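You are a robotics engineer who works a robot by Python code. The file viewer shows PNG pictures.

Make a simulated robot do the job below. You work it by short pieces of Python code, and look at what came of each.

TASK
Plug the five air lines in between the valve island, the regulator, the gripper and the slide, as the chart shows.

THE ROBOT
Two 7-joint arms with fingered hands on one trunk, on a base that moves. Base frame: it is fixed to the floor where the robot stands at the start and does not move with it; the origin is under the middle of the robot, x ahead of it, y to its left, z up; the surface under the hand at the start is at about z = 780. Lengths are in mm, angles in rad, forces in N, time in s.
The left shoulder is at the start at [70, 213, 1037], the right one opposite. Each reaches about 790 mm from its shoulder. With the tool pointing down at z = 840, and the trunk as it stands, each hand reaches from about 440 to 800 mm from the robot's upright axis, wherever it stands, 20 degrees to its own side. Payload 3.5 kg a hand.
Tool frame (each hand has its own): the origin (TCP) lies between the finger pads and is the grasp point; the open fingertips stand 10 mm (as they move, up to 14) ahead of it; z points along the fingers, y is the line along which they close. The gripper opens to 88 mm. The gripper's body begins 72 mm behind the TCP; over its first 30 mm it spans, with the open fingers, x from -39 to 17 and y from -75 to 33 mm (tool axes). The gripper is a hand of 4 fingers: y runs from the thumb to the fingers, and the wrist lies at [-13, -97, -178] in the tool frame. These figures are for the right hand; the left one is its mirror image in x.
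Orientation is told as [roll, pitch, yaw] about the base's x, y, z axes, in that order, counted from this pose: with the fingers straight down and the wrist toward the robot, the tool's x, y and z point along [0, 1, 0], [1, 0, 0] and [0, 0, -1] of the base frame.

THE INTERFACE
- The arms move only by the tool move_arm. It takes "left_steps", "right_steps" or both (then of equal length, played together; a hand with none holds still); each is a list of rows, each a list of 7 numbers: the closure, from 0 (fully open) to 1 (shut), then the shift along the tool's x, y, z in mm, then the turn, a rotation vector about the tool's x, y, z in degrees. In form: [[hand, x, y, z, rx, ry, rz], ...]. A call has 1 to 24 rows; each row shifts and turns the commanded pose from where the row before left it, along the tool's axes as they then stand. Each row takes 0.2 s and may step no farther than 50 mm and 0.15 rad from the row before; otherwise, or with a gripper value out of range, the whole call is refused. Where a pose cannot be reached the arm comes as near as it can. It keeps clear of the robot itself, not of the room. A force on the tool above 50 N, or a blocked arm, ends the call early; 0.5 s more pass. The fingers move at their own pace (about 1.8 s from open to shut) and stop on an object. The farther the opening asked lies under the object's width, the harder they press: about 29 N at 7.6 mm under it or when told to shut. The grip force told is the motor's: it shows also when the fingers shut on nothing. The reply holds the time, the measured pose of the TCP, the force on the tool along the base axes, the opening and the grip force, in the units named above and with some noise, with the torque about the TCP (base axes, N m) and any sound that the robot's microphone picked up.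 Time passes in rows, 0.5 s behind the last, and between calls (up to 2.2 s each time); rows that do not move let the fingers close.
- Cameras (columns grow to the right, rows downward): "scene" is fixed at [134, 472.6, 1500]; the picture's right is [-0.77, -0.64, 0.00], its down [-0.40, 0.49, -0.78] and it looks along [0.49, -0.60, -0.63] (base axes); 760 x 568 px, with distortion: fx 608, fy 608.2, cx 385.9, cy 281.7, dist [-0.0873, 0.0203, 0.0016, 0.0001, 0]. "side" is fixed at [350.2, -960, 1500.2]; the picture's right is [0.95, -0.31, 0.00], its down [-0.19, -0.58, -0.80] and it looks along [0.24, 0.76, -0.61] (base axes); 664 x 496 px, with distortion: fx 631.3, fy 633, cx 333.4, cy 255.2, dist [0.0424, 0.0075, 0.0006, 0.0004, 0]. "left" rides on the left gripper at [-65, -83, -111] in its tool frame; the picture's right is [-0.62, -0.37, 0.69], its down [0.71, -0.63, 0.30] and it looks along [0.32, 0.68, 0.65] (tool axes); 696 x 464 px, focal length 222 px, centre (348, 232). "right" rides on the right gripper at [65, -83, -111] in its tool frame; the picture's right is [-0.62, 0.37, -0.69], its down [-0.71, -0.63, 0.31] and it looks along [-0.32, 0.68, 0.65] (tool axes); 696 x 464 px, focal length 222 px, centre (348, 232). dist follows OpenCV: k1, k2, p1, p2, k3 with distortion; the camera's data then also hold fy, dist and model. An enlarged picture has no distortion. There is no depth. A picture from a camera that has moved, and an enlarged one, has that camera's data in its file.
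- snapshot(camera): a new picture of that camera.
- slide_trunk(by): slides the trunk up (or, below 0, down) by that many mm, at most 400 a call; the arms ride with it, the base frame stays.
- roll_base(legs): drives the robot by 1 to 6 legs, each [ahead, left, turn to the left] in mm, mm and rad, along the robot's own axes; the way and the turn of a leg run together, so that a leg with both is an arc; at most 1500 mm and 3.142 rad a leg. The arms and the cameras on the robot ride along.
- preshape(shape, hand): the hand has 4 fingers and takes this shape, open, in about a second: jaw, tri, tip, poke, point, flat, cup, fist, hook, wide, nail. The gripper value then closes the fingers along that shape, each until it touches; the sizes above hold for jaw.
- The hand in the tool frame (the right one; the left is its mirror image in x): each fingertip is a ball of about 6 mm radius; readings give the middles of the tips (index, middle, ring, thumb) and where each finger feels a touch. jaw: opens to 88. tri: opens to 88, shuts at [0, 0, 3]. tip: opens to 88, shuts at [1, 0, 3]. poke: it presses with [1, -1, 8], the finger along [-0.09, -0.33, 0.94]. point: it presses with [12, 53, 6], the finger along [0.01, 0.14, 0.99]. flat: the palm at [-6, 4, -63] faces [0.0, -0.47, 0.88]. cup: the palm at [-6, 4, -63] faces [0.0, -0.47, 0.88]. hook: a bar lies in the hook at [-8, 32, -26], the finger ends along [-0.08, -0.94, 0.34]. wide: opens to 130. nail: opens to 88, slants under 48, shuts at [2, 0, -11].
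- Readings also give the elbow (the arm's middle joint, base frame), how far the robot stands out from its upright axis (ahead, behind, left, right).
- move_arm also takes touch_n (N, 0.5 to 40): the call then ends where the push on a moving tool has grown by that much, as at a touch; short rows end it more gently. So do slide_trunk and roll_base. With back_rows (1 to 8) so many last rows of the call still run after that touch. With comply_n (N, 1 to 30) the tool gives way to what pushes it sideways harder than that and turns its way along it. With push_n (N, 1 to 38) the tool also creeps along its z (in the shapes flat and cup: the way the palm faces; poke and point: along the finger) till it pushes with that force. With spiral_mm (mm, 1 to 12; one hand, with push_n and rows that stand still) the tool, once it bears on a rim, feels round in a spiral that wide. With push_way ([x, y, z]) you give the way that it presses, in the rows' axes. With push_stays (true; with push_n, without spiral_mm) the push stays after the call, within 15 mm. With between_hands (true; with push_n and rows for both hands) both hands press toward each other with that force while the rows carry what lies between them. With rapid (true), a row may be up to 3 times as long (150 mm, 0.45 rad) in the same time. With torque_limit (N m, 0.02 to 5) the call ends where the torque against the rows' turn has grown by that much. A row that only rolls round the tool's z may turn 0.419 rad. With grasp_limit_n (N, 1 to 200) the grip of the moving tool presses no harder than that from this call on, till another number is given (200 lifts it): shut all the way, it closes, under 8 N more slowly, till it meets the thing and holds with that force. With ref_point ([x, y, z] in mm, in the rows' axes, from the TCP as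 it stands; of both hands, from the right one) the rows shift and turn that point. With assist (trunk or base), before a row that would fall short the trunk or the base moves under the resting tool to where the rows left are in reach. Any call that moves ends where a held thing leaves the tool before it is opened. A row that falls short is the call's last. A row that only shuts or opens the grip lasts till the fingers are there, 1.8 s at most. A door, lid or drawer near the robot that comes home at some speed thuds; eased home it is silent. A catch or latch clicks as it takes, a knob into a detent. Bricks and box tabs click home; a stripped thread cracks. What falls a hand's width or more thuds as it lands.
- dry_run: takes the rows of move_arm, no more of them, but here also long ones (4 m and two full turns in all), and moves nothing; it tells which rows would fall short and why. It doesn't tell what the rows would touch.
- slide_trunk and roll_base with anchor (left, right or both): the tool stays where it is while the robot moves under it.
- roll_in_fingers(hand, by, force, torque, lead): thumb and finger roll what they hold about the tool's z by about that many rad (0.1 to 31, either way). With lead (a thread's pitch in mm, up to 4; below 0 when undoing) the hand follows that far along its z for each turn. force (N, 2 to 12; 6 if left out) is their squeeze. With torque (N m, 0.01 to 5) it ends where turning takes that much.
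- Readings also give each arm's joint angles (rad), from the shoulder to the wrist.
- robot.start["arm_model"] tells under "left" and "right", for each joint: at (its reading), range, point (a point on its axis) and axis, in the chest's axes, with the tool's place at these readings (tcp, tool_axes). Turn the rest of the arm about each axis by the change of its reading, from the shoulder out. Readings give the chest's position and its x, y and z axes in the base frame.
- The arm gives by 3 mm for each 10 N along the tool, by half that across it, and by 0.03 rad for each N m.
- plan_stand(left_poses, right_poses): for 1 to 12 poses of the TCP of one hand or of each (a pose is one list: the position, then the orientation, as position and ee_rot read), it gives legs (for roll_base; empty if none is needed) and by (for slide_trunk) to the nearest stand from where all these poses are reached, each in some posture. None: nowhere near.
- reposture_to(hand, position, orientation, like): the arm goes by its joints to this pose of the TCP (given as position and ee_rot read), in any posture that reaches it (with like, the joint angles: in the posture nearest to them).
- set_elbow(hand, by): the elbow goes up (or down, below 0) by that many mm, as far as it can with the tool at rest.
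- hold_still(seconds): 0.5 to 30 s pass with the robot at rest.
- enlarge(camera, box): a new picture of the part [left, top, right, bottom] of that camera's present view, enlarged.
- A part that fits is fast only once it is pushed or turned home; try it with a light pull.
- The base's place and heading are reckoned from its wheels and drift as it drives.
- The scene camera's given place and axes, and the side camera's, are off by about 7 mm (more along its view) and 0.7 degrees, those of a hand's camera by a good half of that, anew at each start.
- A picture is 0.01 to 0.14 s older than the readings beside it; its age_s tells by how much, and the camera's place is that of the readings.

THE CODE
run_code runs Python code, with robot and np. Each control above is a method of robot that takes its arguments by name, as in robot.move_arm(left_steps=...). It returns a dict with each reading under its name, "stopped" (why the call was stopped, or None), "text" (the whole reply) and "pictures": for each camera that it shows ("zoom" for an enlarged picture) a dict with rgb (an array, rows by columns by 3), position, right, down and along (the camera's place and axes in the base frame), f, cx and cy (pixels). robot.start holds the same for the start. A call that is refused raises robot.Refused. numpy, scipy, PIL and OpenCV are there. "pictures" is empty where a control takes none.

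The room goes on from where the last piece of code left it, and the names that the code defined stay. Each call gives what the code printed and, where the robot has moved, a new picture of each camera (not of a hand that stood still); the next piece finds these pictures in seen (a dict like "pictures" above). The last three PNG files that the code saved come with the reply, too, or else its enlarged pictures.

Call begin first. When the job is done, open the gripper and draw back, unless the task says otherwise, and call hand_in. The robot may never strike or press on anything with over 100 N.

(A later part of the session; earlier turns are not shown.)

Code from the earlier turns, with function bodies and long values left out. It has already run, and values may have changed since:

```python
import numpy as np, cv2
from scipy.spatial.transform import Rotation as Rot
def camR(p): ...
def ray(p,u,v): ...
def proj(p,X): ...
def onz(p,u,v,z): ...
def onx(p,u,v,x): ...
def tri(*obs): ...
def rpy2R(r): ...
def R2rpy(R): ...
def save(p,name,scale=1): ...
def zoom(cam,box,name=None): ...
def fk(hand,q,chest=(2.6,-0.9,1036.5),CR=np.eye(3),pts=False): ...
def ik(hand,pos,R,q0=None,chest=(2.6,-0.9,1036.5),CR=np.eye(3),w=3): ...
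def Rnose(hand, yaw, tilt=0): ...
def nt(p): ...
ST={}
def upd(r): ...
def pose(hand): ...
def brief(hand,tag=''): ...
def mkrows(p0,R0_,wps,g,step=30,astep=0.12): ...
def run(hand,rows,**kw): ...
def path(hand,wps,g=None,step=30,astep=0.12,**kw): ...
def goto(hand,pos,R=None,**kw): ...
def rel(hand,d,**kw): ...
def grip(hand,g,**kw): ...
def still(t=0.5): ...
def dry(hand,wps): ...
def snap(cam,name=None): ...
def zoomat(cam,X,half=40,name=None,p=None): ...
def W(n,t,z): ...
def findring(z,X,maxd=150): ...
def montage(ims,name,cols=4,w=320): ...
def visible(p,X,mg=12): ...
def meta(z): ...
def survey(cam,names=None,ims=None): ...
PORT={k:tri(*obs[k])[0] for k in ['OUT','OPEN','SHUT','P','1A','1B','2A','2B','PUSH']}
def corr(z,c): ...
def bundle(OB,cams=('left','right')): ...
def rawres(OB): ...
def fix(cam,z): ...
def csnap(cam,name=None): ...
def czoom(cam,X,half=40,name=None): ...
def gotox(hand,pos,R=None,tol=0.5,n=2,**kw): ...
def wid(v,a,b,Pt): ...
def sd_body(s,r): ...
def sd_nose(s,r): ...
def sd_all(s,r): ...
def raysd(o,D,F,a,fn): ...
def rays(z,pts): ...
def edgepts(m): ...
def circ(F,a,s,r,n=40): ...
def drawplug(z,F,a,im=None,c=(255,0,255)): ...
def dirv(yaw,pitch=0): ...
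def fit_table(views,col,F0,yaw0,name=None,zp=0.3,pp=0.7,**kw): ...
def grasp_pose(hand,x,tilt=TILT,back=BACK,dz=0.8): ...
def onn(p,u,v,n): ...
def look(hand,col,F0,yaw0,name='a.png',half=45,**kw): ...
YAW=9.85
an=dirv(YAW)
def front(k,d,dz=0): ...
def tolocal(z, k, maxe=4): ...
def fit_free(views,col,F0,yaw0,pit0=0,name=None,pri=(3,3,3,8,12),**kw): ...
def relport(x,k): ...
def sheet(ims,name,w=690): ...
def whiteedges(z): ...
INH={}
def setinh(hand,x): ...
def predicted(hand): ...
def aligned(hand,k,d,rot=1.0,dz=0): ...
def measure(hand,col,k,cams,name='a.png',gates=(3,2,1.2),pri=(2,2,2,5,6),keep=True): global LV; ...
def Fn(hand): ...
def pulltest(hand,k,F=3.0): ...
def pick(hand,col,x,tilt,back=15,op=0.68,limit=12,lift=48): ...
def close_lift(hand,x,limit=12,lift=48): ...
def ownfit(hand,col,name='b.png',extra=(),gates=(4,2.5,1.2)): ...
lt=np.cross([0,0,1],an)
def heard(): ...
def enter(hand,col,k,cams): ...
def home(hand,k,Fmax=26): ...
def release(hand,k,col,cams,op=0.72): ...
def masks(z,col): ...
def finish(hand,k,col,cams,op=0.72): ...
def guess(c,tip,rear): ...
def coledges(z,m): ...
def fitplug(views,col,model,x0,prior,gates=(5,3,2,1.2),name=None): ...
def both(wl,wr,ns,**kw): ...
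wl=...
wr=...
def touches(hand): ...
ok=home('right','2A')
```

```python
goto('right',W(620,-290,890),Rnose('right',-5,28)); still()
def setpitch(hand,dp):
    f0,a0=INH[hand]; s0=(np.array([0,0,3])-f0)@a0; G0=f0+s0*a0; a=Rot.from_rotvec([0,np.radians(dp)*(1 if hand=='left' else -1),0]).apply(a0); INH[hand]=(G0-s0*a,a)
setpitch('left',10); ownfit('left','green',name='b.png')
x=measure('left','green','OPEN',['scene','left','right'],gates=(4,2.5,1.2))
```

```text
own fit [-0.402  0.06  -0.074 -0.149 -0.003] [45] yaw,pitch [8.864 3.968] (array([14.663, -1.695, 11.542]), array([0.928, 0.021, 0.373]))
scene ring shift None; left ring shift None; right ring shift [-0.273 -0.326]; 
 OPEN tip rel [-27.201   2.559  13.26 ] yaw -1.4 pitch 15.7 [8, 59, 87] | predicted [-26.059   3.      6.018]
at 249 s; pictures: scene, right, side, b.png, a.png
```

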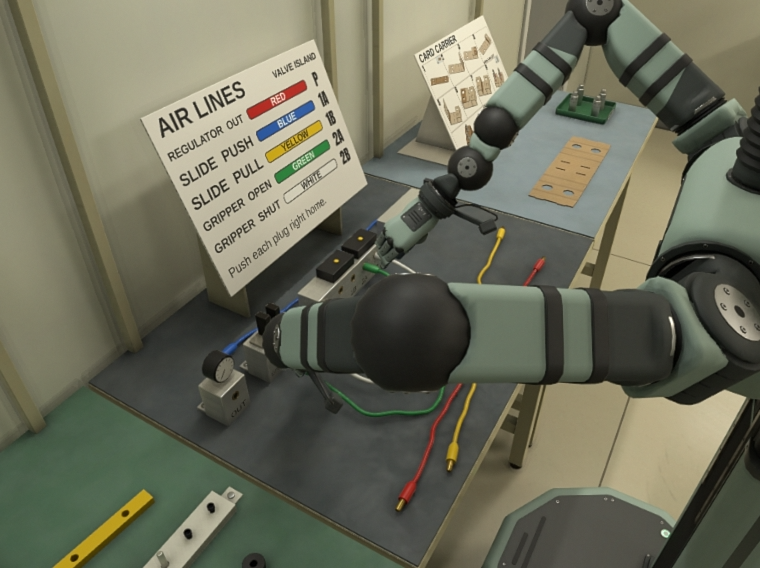

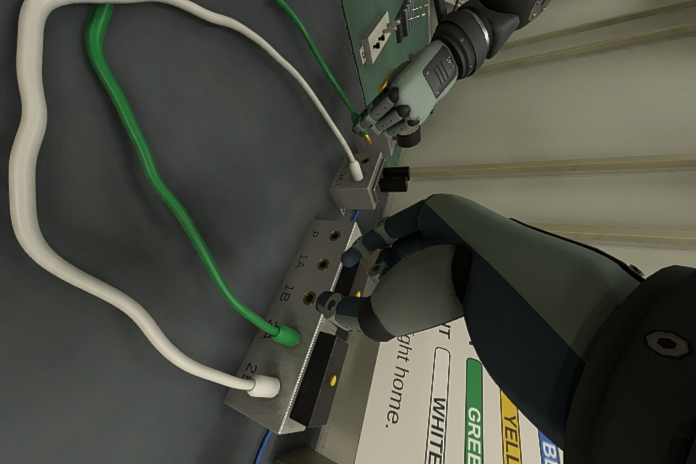

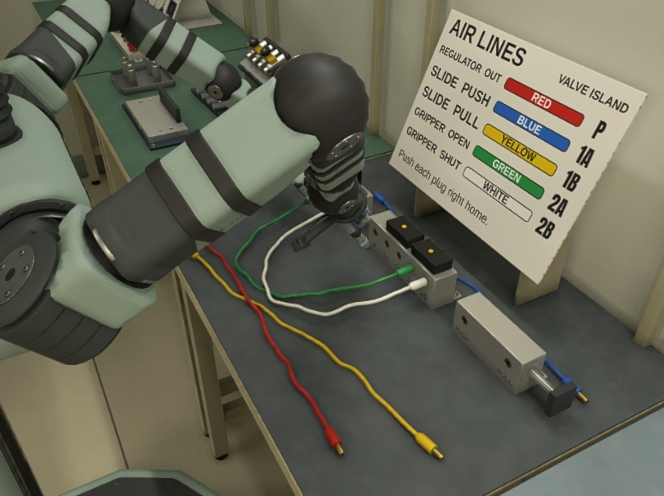

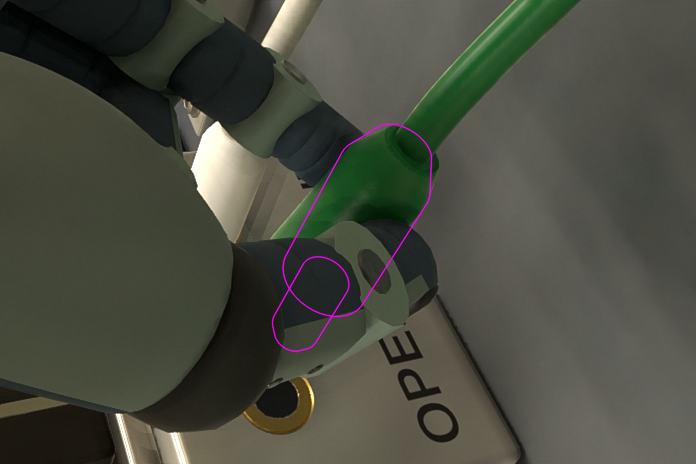

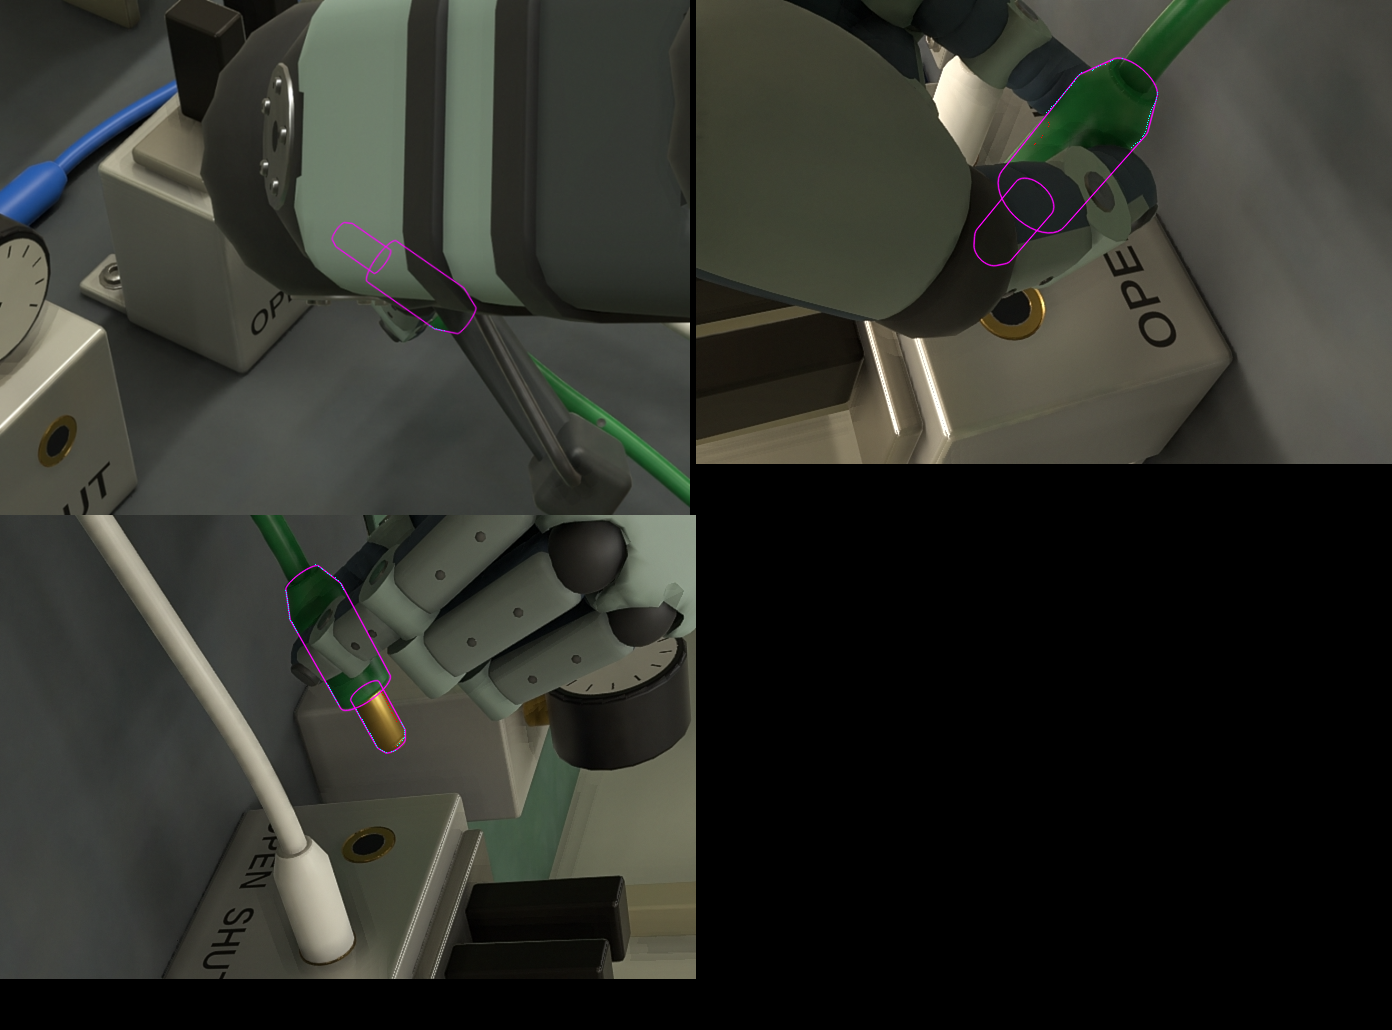

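```python
goto('left',*aligned('left','OPEN',18),step=5,astep=0.05); still()
x=measure('left','green','OPEN',['left','right'],name='c.png')
e=enter('left','green','OPEN',['left','right'])
```

```text
left ring shift None; right ring shift [-0.117 -0.364]; 
 OPEN tip rel [-18.854  -0.299   2.059] yaw -1.2 pitch 4.0 [40, 98] | predicted [-17.75   -0.058  -0.339]
near left pos [662.4, 51.9, 828.9] rpy [  6.3   0.2 -77.6] F [0.07, -0.06, -0.28] w 7.9 gf 5.2 stop None ['left_touch: [[0.3, 5.5, 3.1], -, -, [0.3, -7.6, 3.7]]']
left ring shift None; right ring shift None; 
 OPEN tip rel [-4.154 -0.104  0.939] yaw -0.3 pitch 1.2 [63, 82] | predicted [-5.609  0.489  0.508]
in left pos [672.7, 53.0, 828.3] rpy [  6.3   0.2 -77.8] F [-1.7, -2.4, -0.7] w 9.2 gf 9.9 stop None ['left_touch: [[-0.3, 4.7, 3.0], -, -, [-1.3, -7.8, 2.4]]']
[ 6.187 -0.88   0.339] [-2.086 -2.074 -0.7  ]
left ring shift None; right ring shift None; 
 OPEN tip rel [ 4.716  0.489 -0.22 ] yaw 1.7 pitch -0.1 [66, 56] | predicted [ 6.187 -0.88   0.339]
at 255 s; pictures: scene, left, side, c.png, b.png, a.png
```

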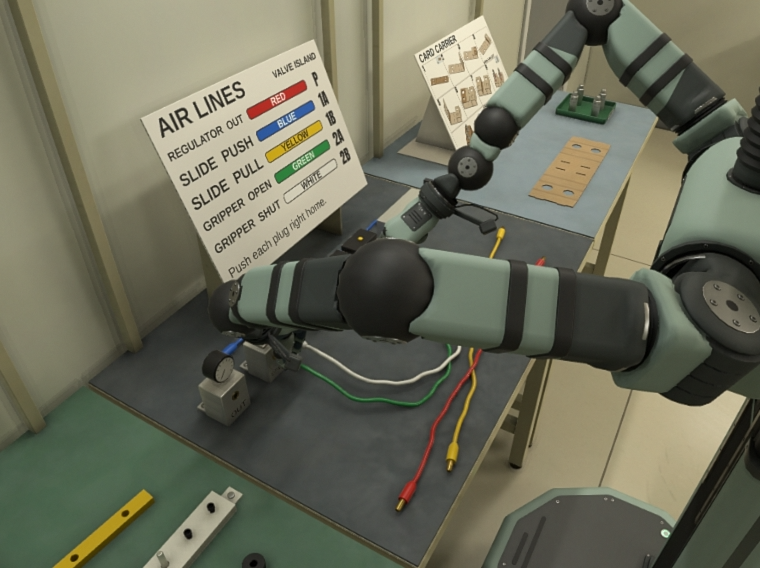

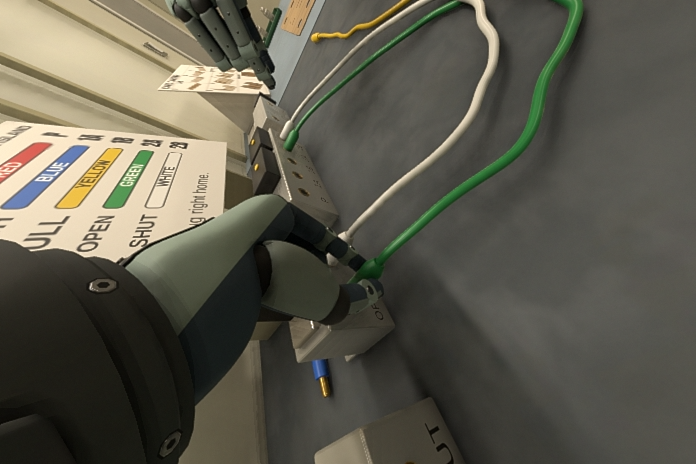

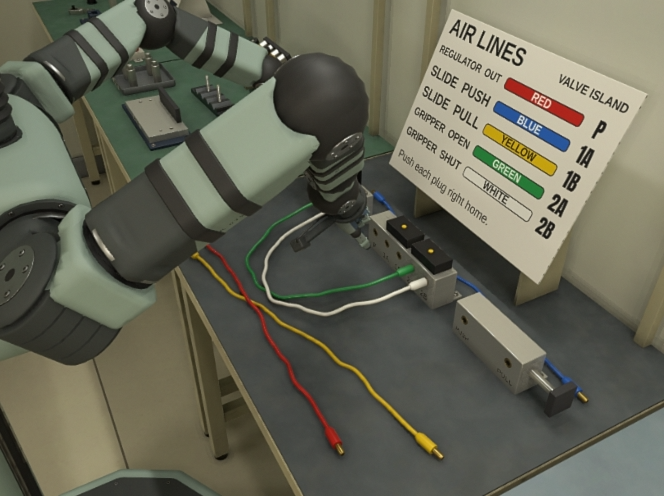

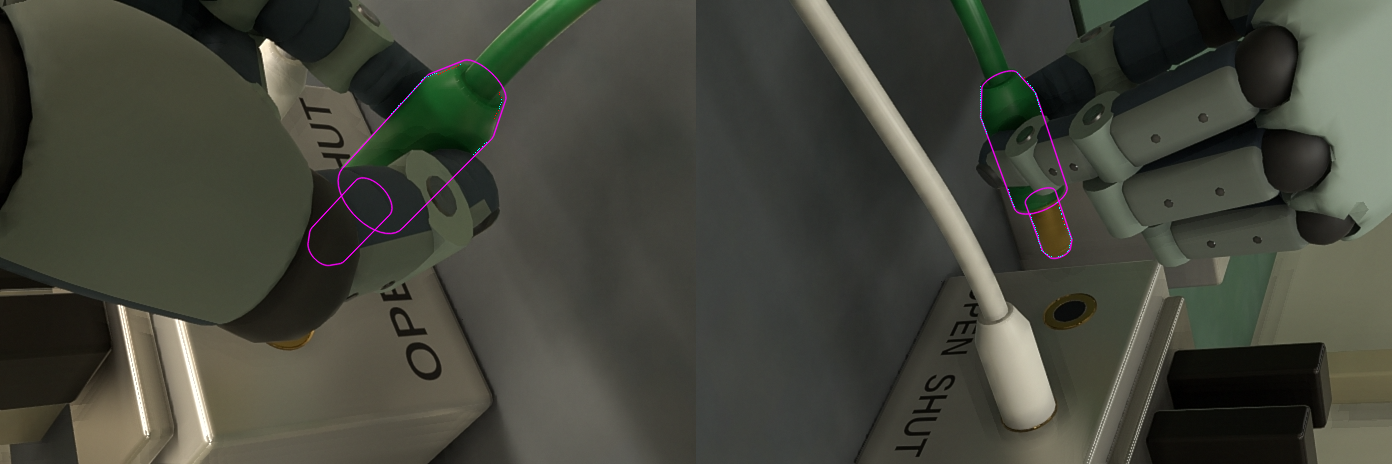

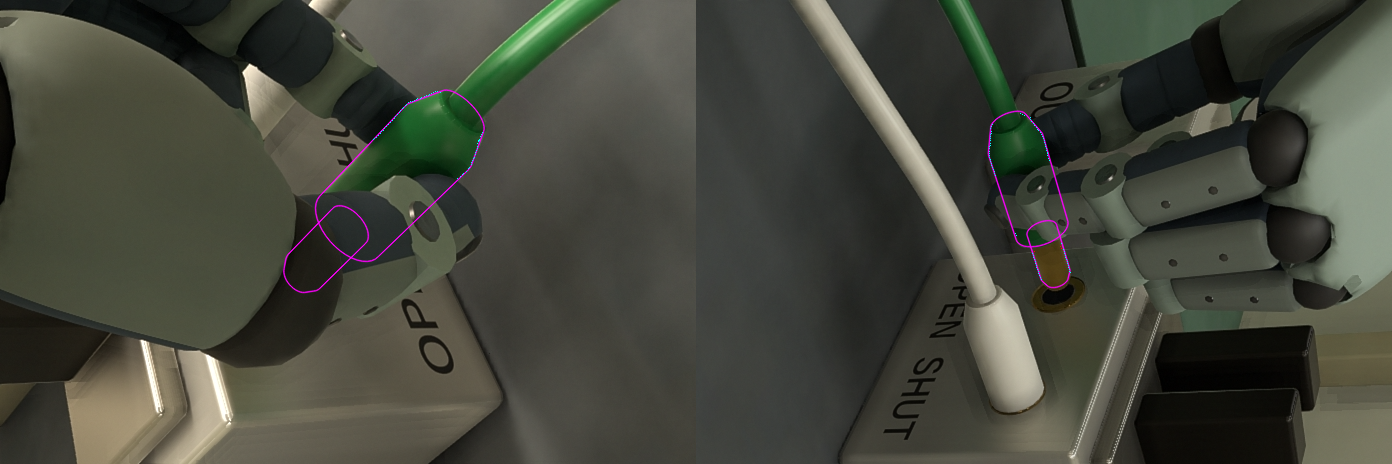

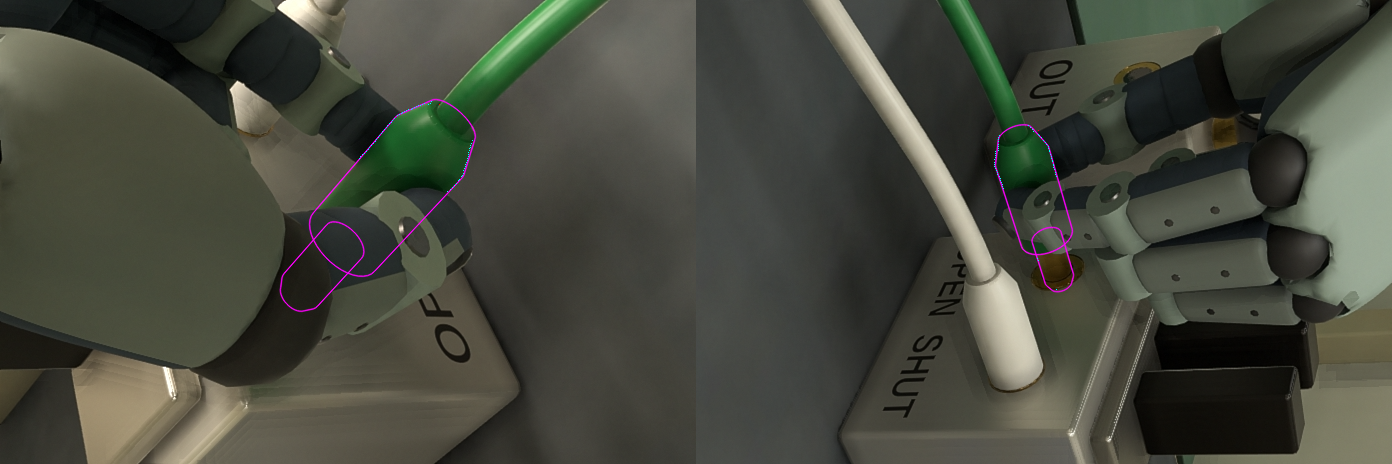

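```python
def leanback(hand,deg):
    p,R=pose(hand); G=p+R@np.array([0,0,3.]); Q=Rot.from_rotvec(-lt*np.radians(deg)).as_matrix()
    x=predicted(hand); goto(hand,G+Q@(p-G),Q@R,astep=0.03); still(); brief(hand,'leaned'); setinh(hand,x)
rel('left',an*3-0.5*lt,step=1,touch_n=6); print(relport(predicted('left'),'OPEN'),Fn('left'))
leanback('left',14)
x=measure('left','green','OPEN',['left','right'])
```

```text
[ 9.205 -0.495 -0.082] [-4.386  0.457  0.1  ]
leaned left pos [675.8, 51.2, 827.1] rpy [ 20.   -0.2 -77.2] F [-1.45, 0.54, -0.43] w 9.3 gf 5.6 stop None ['left_touch: [[-0.9, 5.6, 3.7], -, -, [-0.9, -7.7, 2.2]]']
left ring shift None; right ring shift None; 
 OPEN tip rel [7.827 0.174 0.795] yaw 4.3 pitch 3.2 [51, 46] | predicted [ 9.205 -0.495 -0.082]
at 259 s; pictures: scene, left, side, a.png
```

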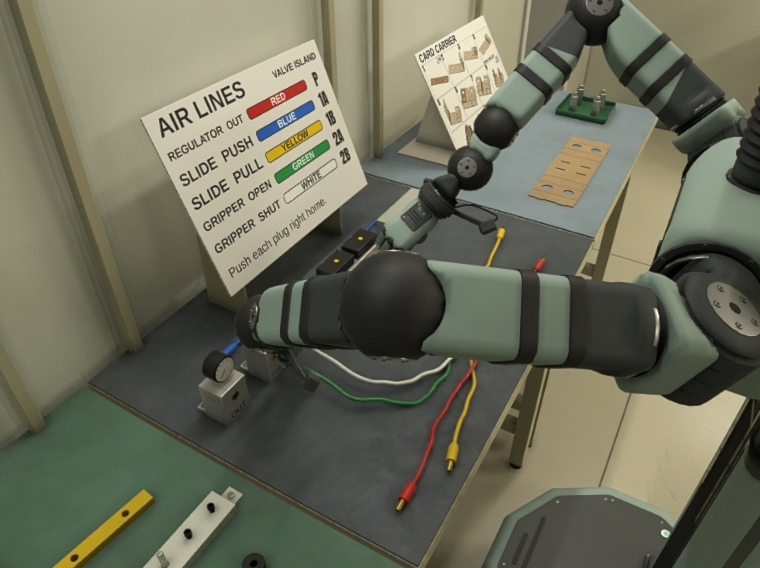

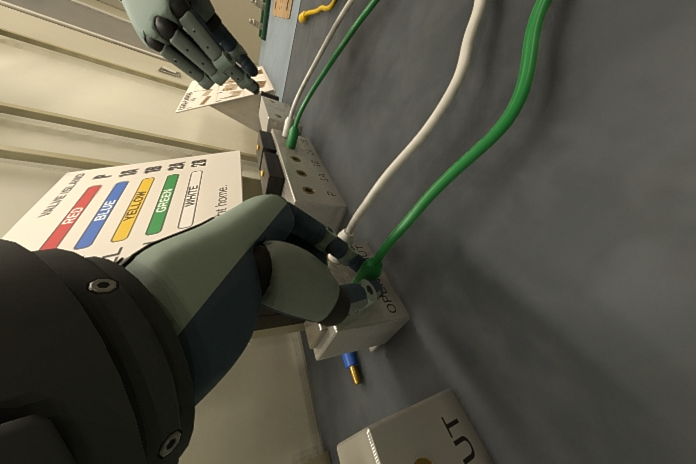

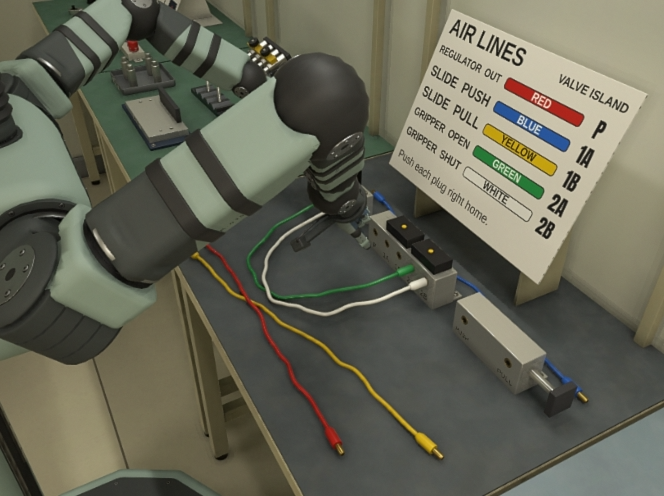

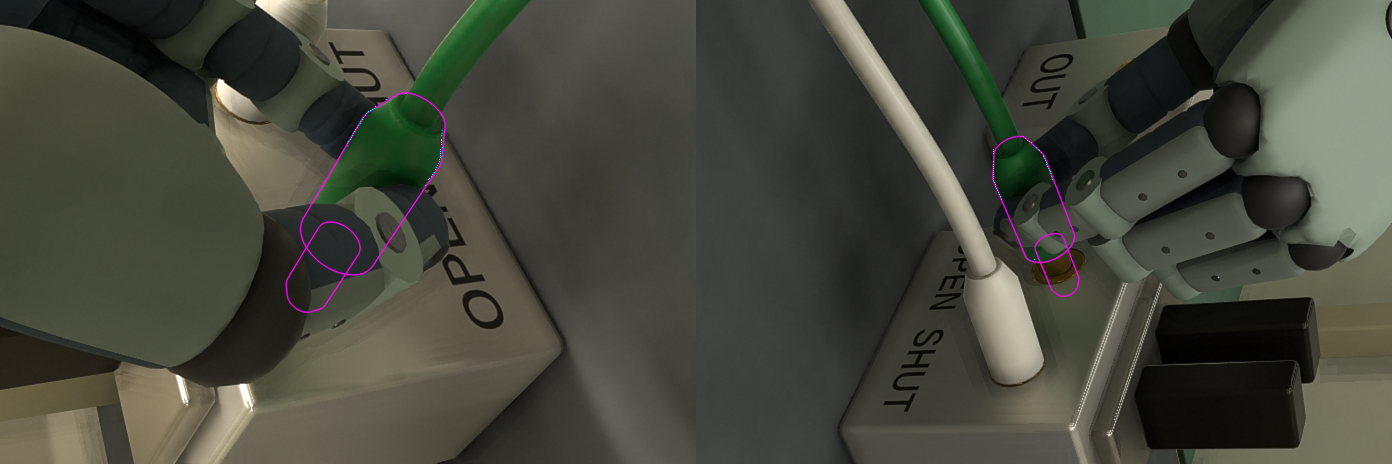

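```python
rel('left',1.2*lt+np.array([0,0,0.8])+0.5*an)
ok=home('left','OPEN'); print(ok)
if ok: finish('left','OPEN','green',['right','left'],op=0.74)
```

```text
grip 28.7 [-2.602  0.858 -0.57 ] []
   [10.013  1.391  1.749] [-4.952 -0.46  -1.5  ] 29.2 ['[[-1.0, 4.8, 2.2], -, -, [-0.2, -7.0, 2.2]]'] [] 
   [10.447  0.844  0.743] [-7.149  0.328 -1.8  ] 29.1 ['[[-0.8, 5.1, 3.1], -, -, [-1.0, -8.1, 2.0]]'] [] 
   [9.978 2.212 0.848] [-11.689  -2.436  -0.5  ] 28.9 ['[[-1.0, 4.9, 2.8], -, -, [-0.8, -8.3, 2.2]]'] [] 
   [11.219  1.096  1.367] [-13.669   1.358   0.9  ] 28.9 ['[[-2.0, 4.7, 2.9], -, -, [-1.5, -7.9, 2.2]]'] [] 
   [12.641  0.988  0.664] [-15.053   0.99    1.5  ] 28.6 ['[[-1.0, 5.4, 3.0], -, -, [-1.6, -7.7, 3.0]]'] [] 
   [13.63   0.755  1.804] [-14.701  -0.492   0.2  ] 29.0 ['[[-0.6, 4.4, 3.6], -, -, [-3.1, -8.7, 1.7]]'] [] 
   [13.998  1.706  1.404] [-17.653   0.629   1.8  ] 29.2 ['[[-0.7, 5.0, 2.9], -, -, [-4.1, -7.4, 2.6]]'] [] 
   [16.788  0.335  1.106] [-19.876   0.102   1.3  ] 28.9 ['[[-1.1, 5.7, 2.6], -, -, [-5.3, -8.0, 2.1]]'] [] 
   [18.127  0.318  1.649] [-20.103   0.547   0.4  ] 29.0 ['[[-1.0, 5.3, 3.3], -, -, [-7.1, -7.6, 1.6]]'] [] 
   [18.452  0.337  2.047] [-21.598   0.705   3.3  ] 29.4 ['[[-0.8, 5.3, 3.2], -, -, [-6.9, -8.5, 1.9]]'] [] 
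   [19.963  0.822  2.388] [-22.895  -1.506   1.6  ] 28.4 ['[[-1.2, 4.9, 2.7], -, -, [-9.2, -8.7, 1.8]]'] [] 
False
at 270 s; pictures: scene, left, side
```

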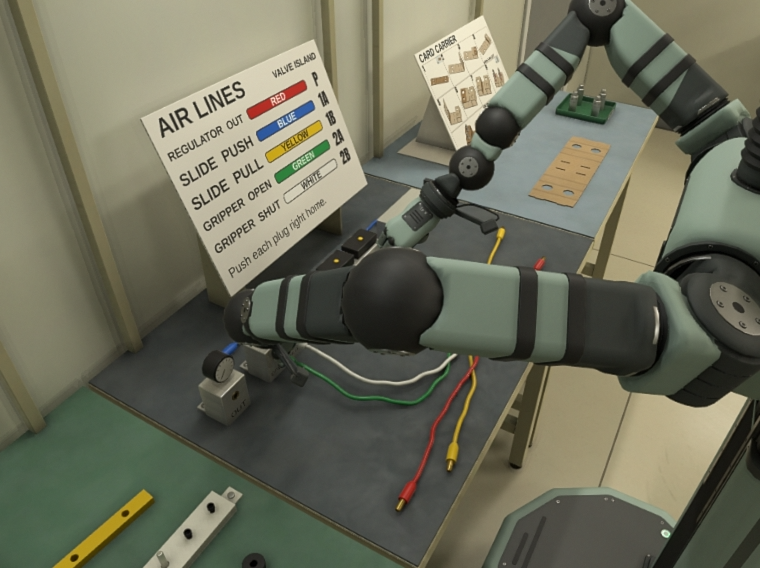

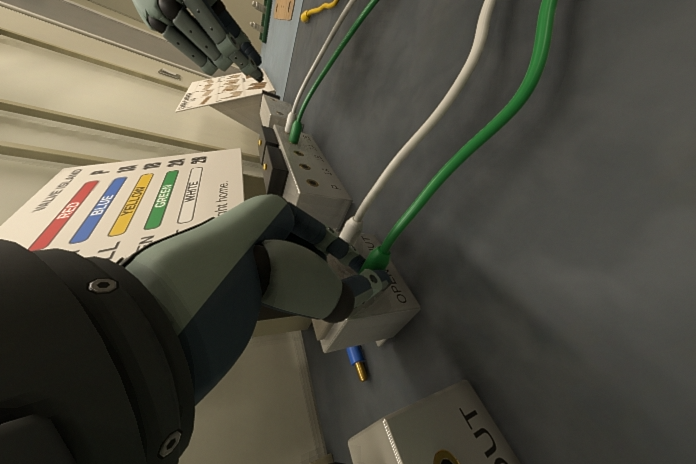

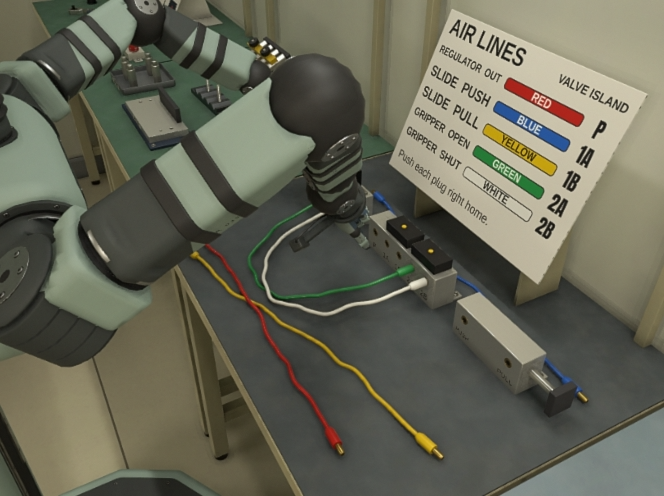

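```python
c=front('OPEN',12)
A1=czoom('right',c,40); A2=czoom('left',c,50)
for i in range(4):
    f=Fn('left')[0]
    if f>-3: break
    rel('left',-an*min(3,-f*0.25),step=1); still(); print(Fn('left'),relport(predicted('left'),'OPEN'),touches('left'),heard())
B1=czoom('right',c,40); B2=czoom('left',c,50)
sheet([z['rgb'] for z in (A1,A2,B1,B2)],'a.png')
x,ng=fit_free([B1,B2],'green',front('OPEN',5),YAW+3,0,'b.png',pri=(4,2,2,6,6),gates=(5,3,2,1.2)); print(relport(x,'OPEN'),x[3]-YAW,x[4],ng)
```

```text
[-18.411   0.294   2.06 ] [19.764  0.785  2.404] ['[[-0.9, 5.4, 2.4], -, -, [-8.0, -7.8, 2.2]]'] []
[-12.499   0.15    1.17 ] [19.808  0.536  2.567] ['[[-0.7, 5.4, 3.2], -, -, [-7.9, -8.4, 1.7]]'] []
[-8.969  0.136  0.52 ] [18.723  1.46   3.125] ['[[-1.1, 5.9, 3.2], -, -, [-6.7, -8.5, 2.5]]'] []
[-3.613 -0.469 -1.78 ] [18.215  1.447  3.457] ['[[-1.2, 5.0, 3.2], -, -, [-6.6, -7.9, 1.2]]'] []
[10.784  0.855  0.821] 4.027263545404864 0.9717063427446216 [55, 82]
at 276 s; pictures: scene, side, a.png, b.png
```

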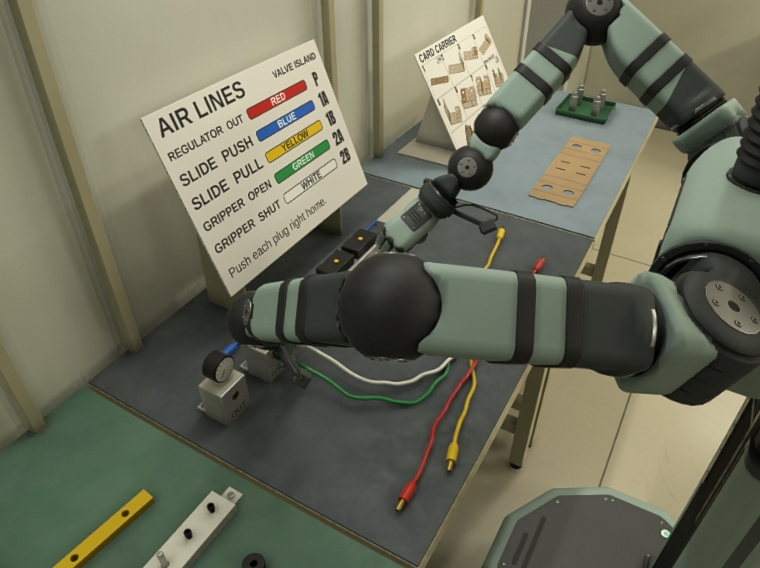

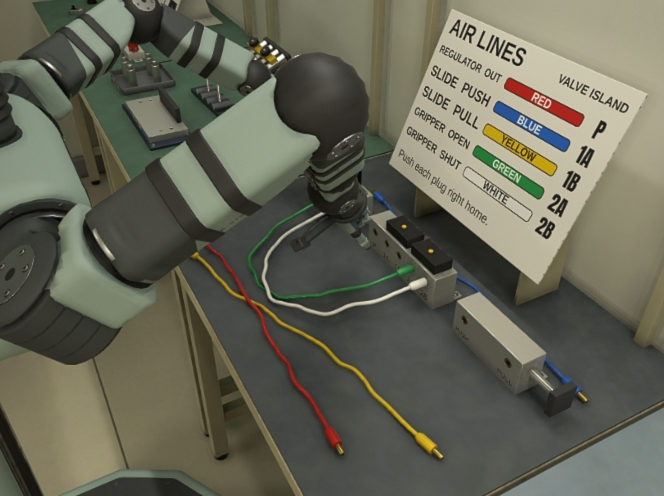

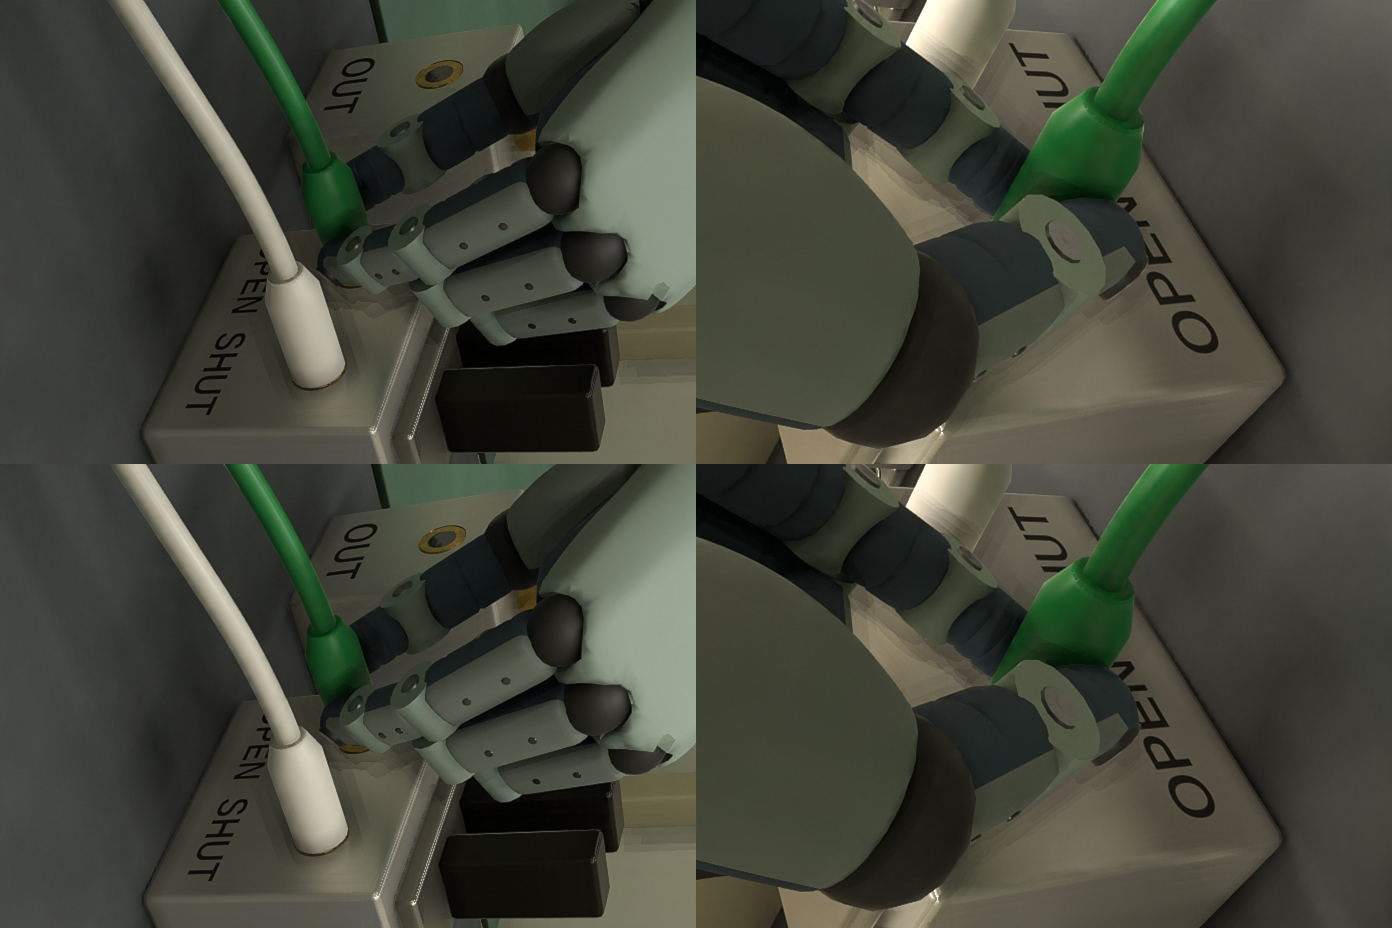

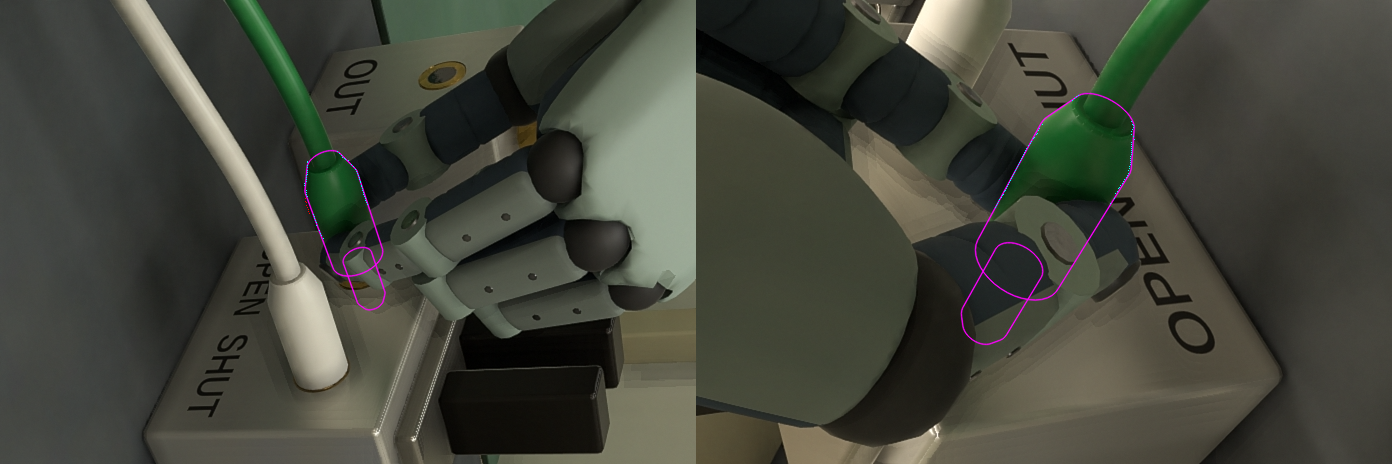

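```python
rel('left',-an*1.0); grip('left',0.76); brief('left')
B=[tolocal(czoom('right',c,40),'OUT')[0],czoom('left',c,50)]
x,ng=fit_free(B,'green',front('OPEN',5),YAW+2,0,'b.png',pri=(4,2,2,6,6),gates=(5,3,2,1.2)); print(relport(x,'OPEN'),x[3]-YAW,x[4],ng)
R=Rnose('left',YAW,24); G=x[:3]-17.5*an; G[2]=PORT['OPEN'][2]
goto('left',G-R@np.array([0,-1,3.]),R,step=2,astep=0.03,touch_n=4); still(); brief('left')
B=[czoom('right',c,40),czoom('left',c,50)]
x,ng=fit_free(B,'green',x[:3],x[3],x[4],'a.png',pri=(4,2,2,6,6),gates=(4,2,1.2)); print(relport(x,'OPEN'),x[3]-YAW,x[4],ng)
p,R=pose('left'); print('pinch point of plug in tool',R.T@(x[:3]-17.5*dirv(x[3],x[4])-p))
```

```text
left pos [686.3, 54.5, 830.7] rpy [ 19.9  -0.4 -78.2] F [-0.66, 0.11, -0.03] w 23.9 gf 0.1 stop None []
[11.056 -2.256  2.471] -1.239130203664823 3.798967958478947 [68, 82]
 left pos [676.4, 53.3, 826.8] rpy [ 24.2  -0.1 -79.5] F [0.06, -0.17, 0.07] w 22.6 gf 0.1 stop None []
[10.19   2.809 -1.042] 5.482790877956489 -2.070705776475456 [37, 43]
pinch point of plug in tool [-0.989 -2.235  2.404]
at 281 s; pictures: scene, left, side, b.png, a.png
```

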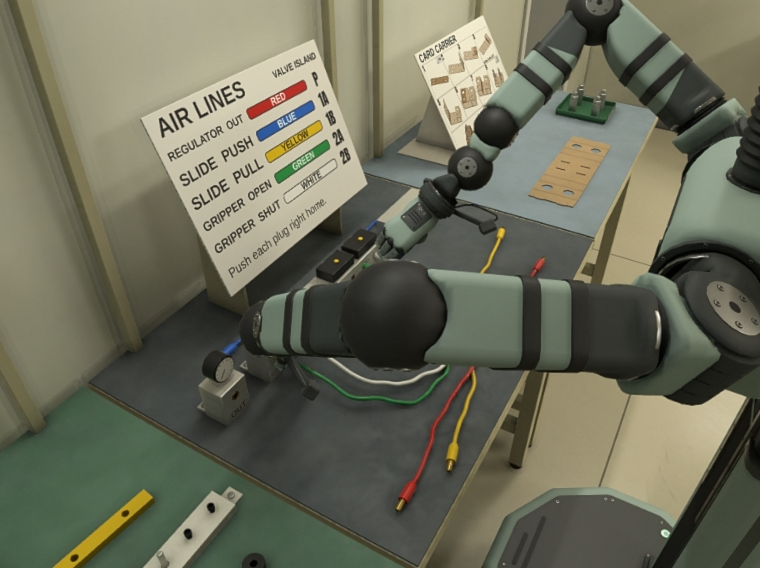

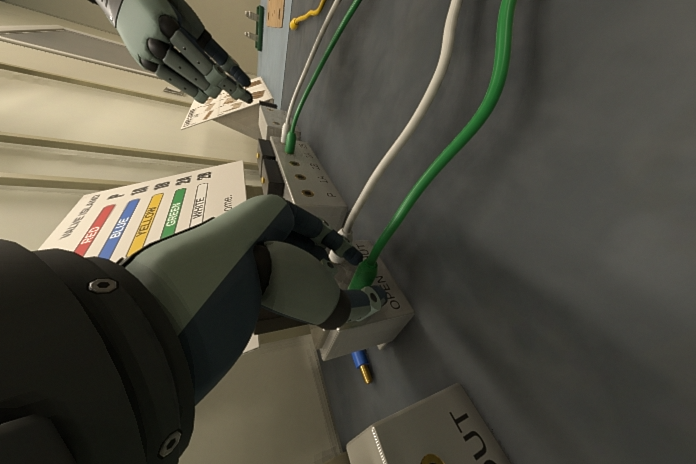

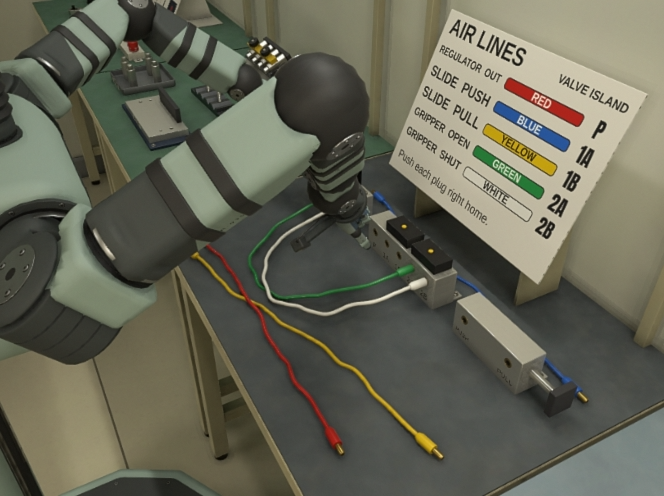

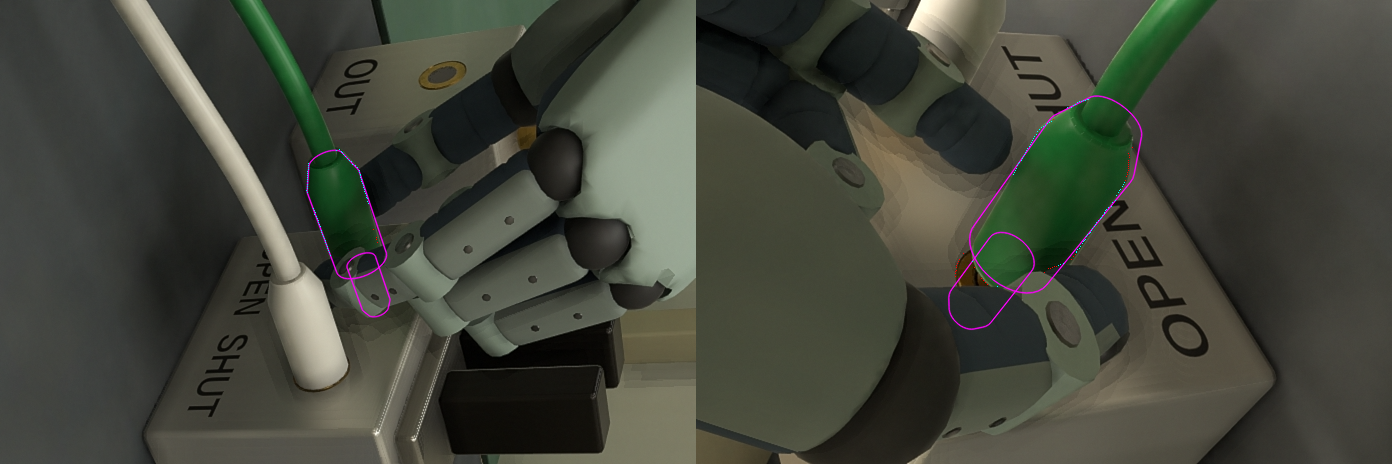

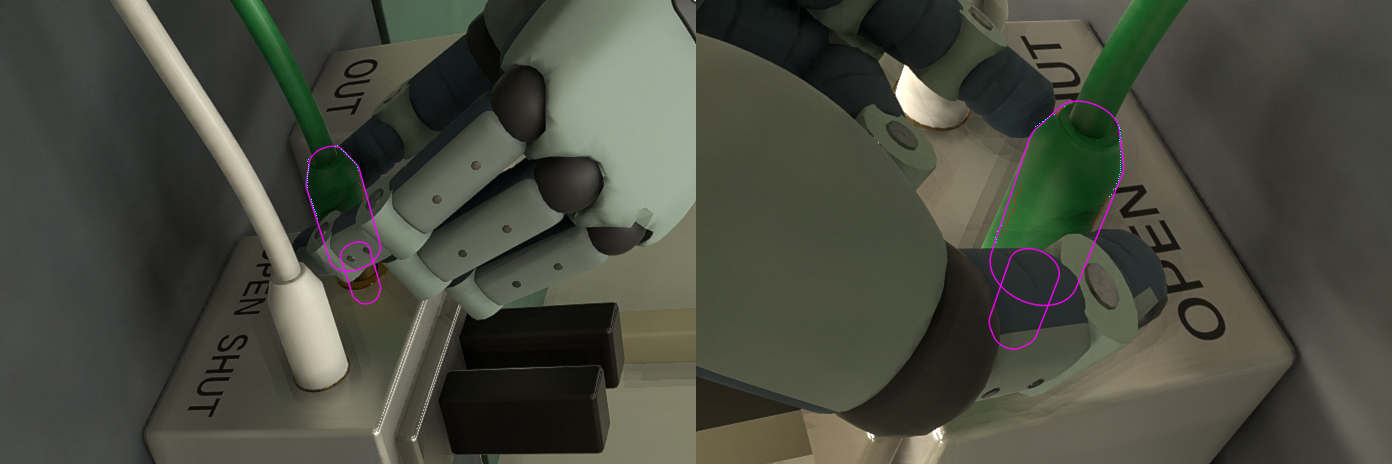

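```python
run('left',[[1.0,0,0,0,0,0,0]]*3,grasp_limit_n=10); print(Fn('left'),touches('left'),ST['left_grasp_force'])
for i in range(3):
    f=Fn('left')
    if np.hypot(f[1],f[2])<0.8: break
    rel('left',np.clip(f[1]*0.35,-1,1)*lt+np.clip(f[2]*0.35,-1,1)*np.array([0,0,1])); still(); print(Fn('left'),touches('left'))
setinh('left',np.r_[front('OPEN',5),YAW,0])
ok=home('left','OPEN',Fmax=19); print(ok)
if ok: finish('left','OPEN','green',['right','left'],op=0.74)
```

```text
[-0.102  0.464 -0.04 ] ['[[-0.7, 4.8, 3.4], -, -, [0.5, -7.9, 2.5]]'] 9.9
grip 28.9 [0.331 1.79  0.12 ] []
   [12.226 -0.034  0.364] [-3.461  1.108  0.6  ] 29.4 ['[[-1.4, 6.4, 2.7], -, -, [0.6, -6.7, 2.0]]'] [] 
   [12.06   0.198 -0.269] [-6.747  1.476  0.9  ] 28.9 ['[[-1.3, 6.3, 2.2], -, -, [-0.8, -7.2, 2.1]]'] [] 
   [12.58   0.243 -0.202] [-9.518  0.13   0.9  ] 29.3 ['[[-1.2, 5.8, 1.8], -, -, [-1.6, -7.2, 1.3]]'] [] 
   [12.523 -0.728 -1.168] [-10.161  -0.063   0.2  ] 28.8 ['[[-1.0, 5.3, 2.8], -, -, [-1.7, -7.3, 1.5]]'] [] 
   [14.46  -0.017 -1.734] [-12.958  -0.389   0.6  ] 29.6 ['[[-0.4, 6.1, 2.9], -, -, [-0.7, -7.3, 1.9]]'] [] 
   [14.986  0.061 -1.967] [-14.029   1.624   0.6  ] 29.0 ['[[-0.5, 6.0, 2.4], -, -, [-0.4, -6.9, 1.8]]'] [] 
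   [17.574  0.964 -2.634] [-13.836   0.981   2.1  ] 28.9 ['[[-0.6, 6.0, 3.3], -, -, [-1.2, -7.1, 2.3]]'] ['heard: snap'] 
True
stop [18.079  0.369 -2.134] [-14.603   1.825   2.6  ] []
  pull [-10.257   1.426   0.45 ] [17.866 -0.234 -0.933] []
  pull [-4.648  1.639 -0.98 ] [17.259  0.985 -0.636] []
  pull [-1.388  1.946 -0.11 ] [16.187  0.091  0.532] []
  pull [-1.293  0.62  -0.13 ] [16.324  0.205  0.532] []
  pull [ 2.138  1.324 -0.05 ] [15.813  0.258  0.465] []
  pull [ 2.783  1.181 -0.52 ] [15.971  1.753 -0.435] []
  pull [4.506 1.461 0.22 ] [15.742  1.626 -0.468] []
  rest [ 2.906  2.063 -0.12 ]
open left pos [681.0, 54.4, 827.0] rpy [ 24.2  -0.2 -79.4] F [0.74, 1.13, 0.02] w 23.6 gf 0.0 stop None []
clear left pos [649.9, 50.1, 897.1] rpy [ 24.2  -0.2 -79.4] F [-0.04, -0.02, 0.25] w 23.2 gf 0.0 stop None []
at 304 s; pictures: scene, left, side, a.png
```

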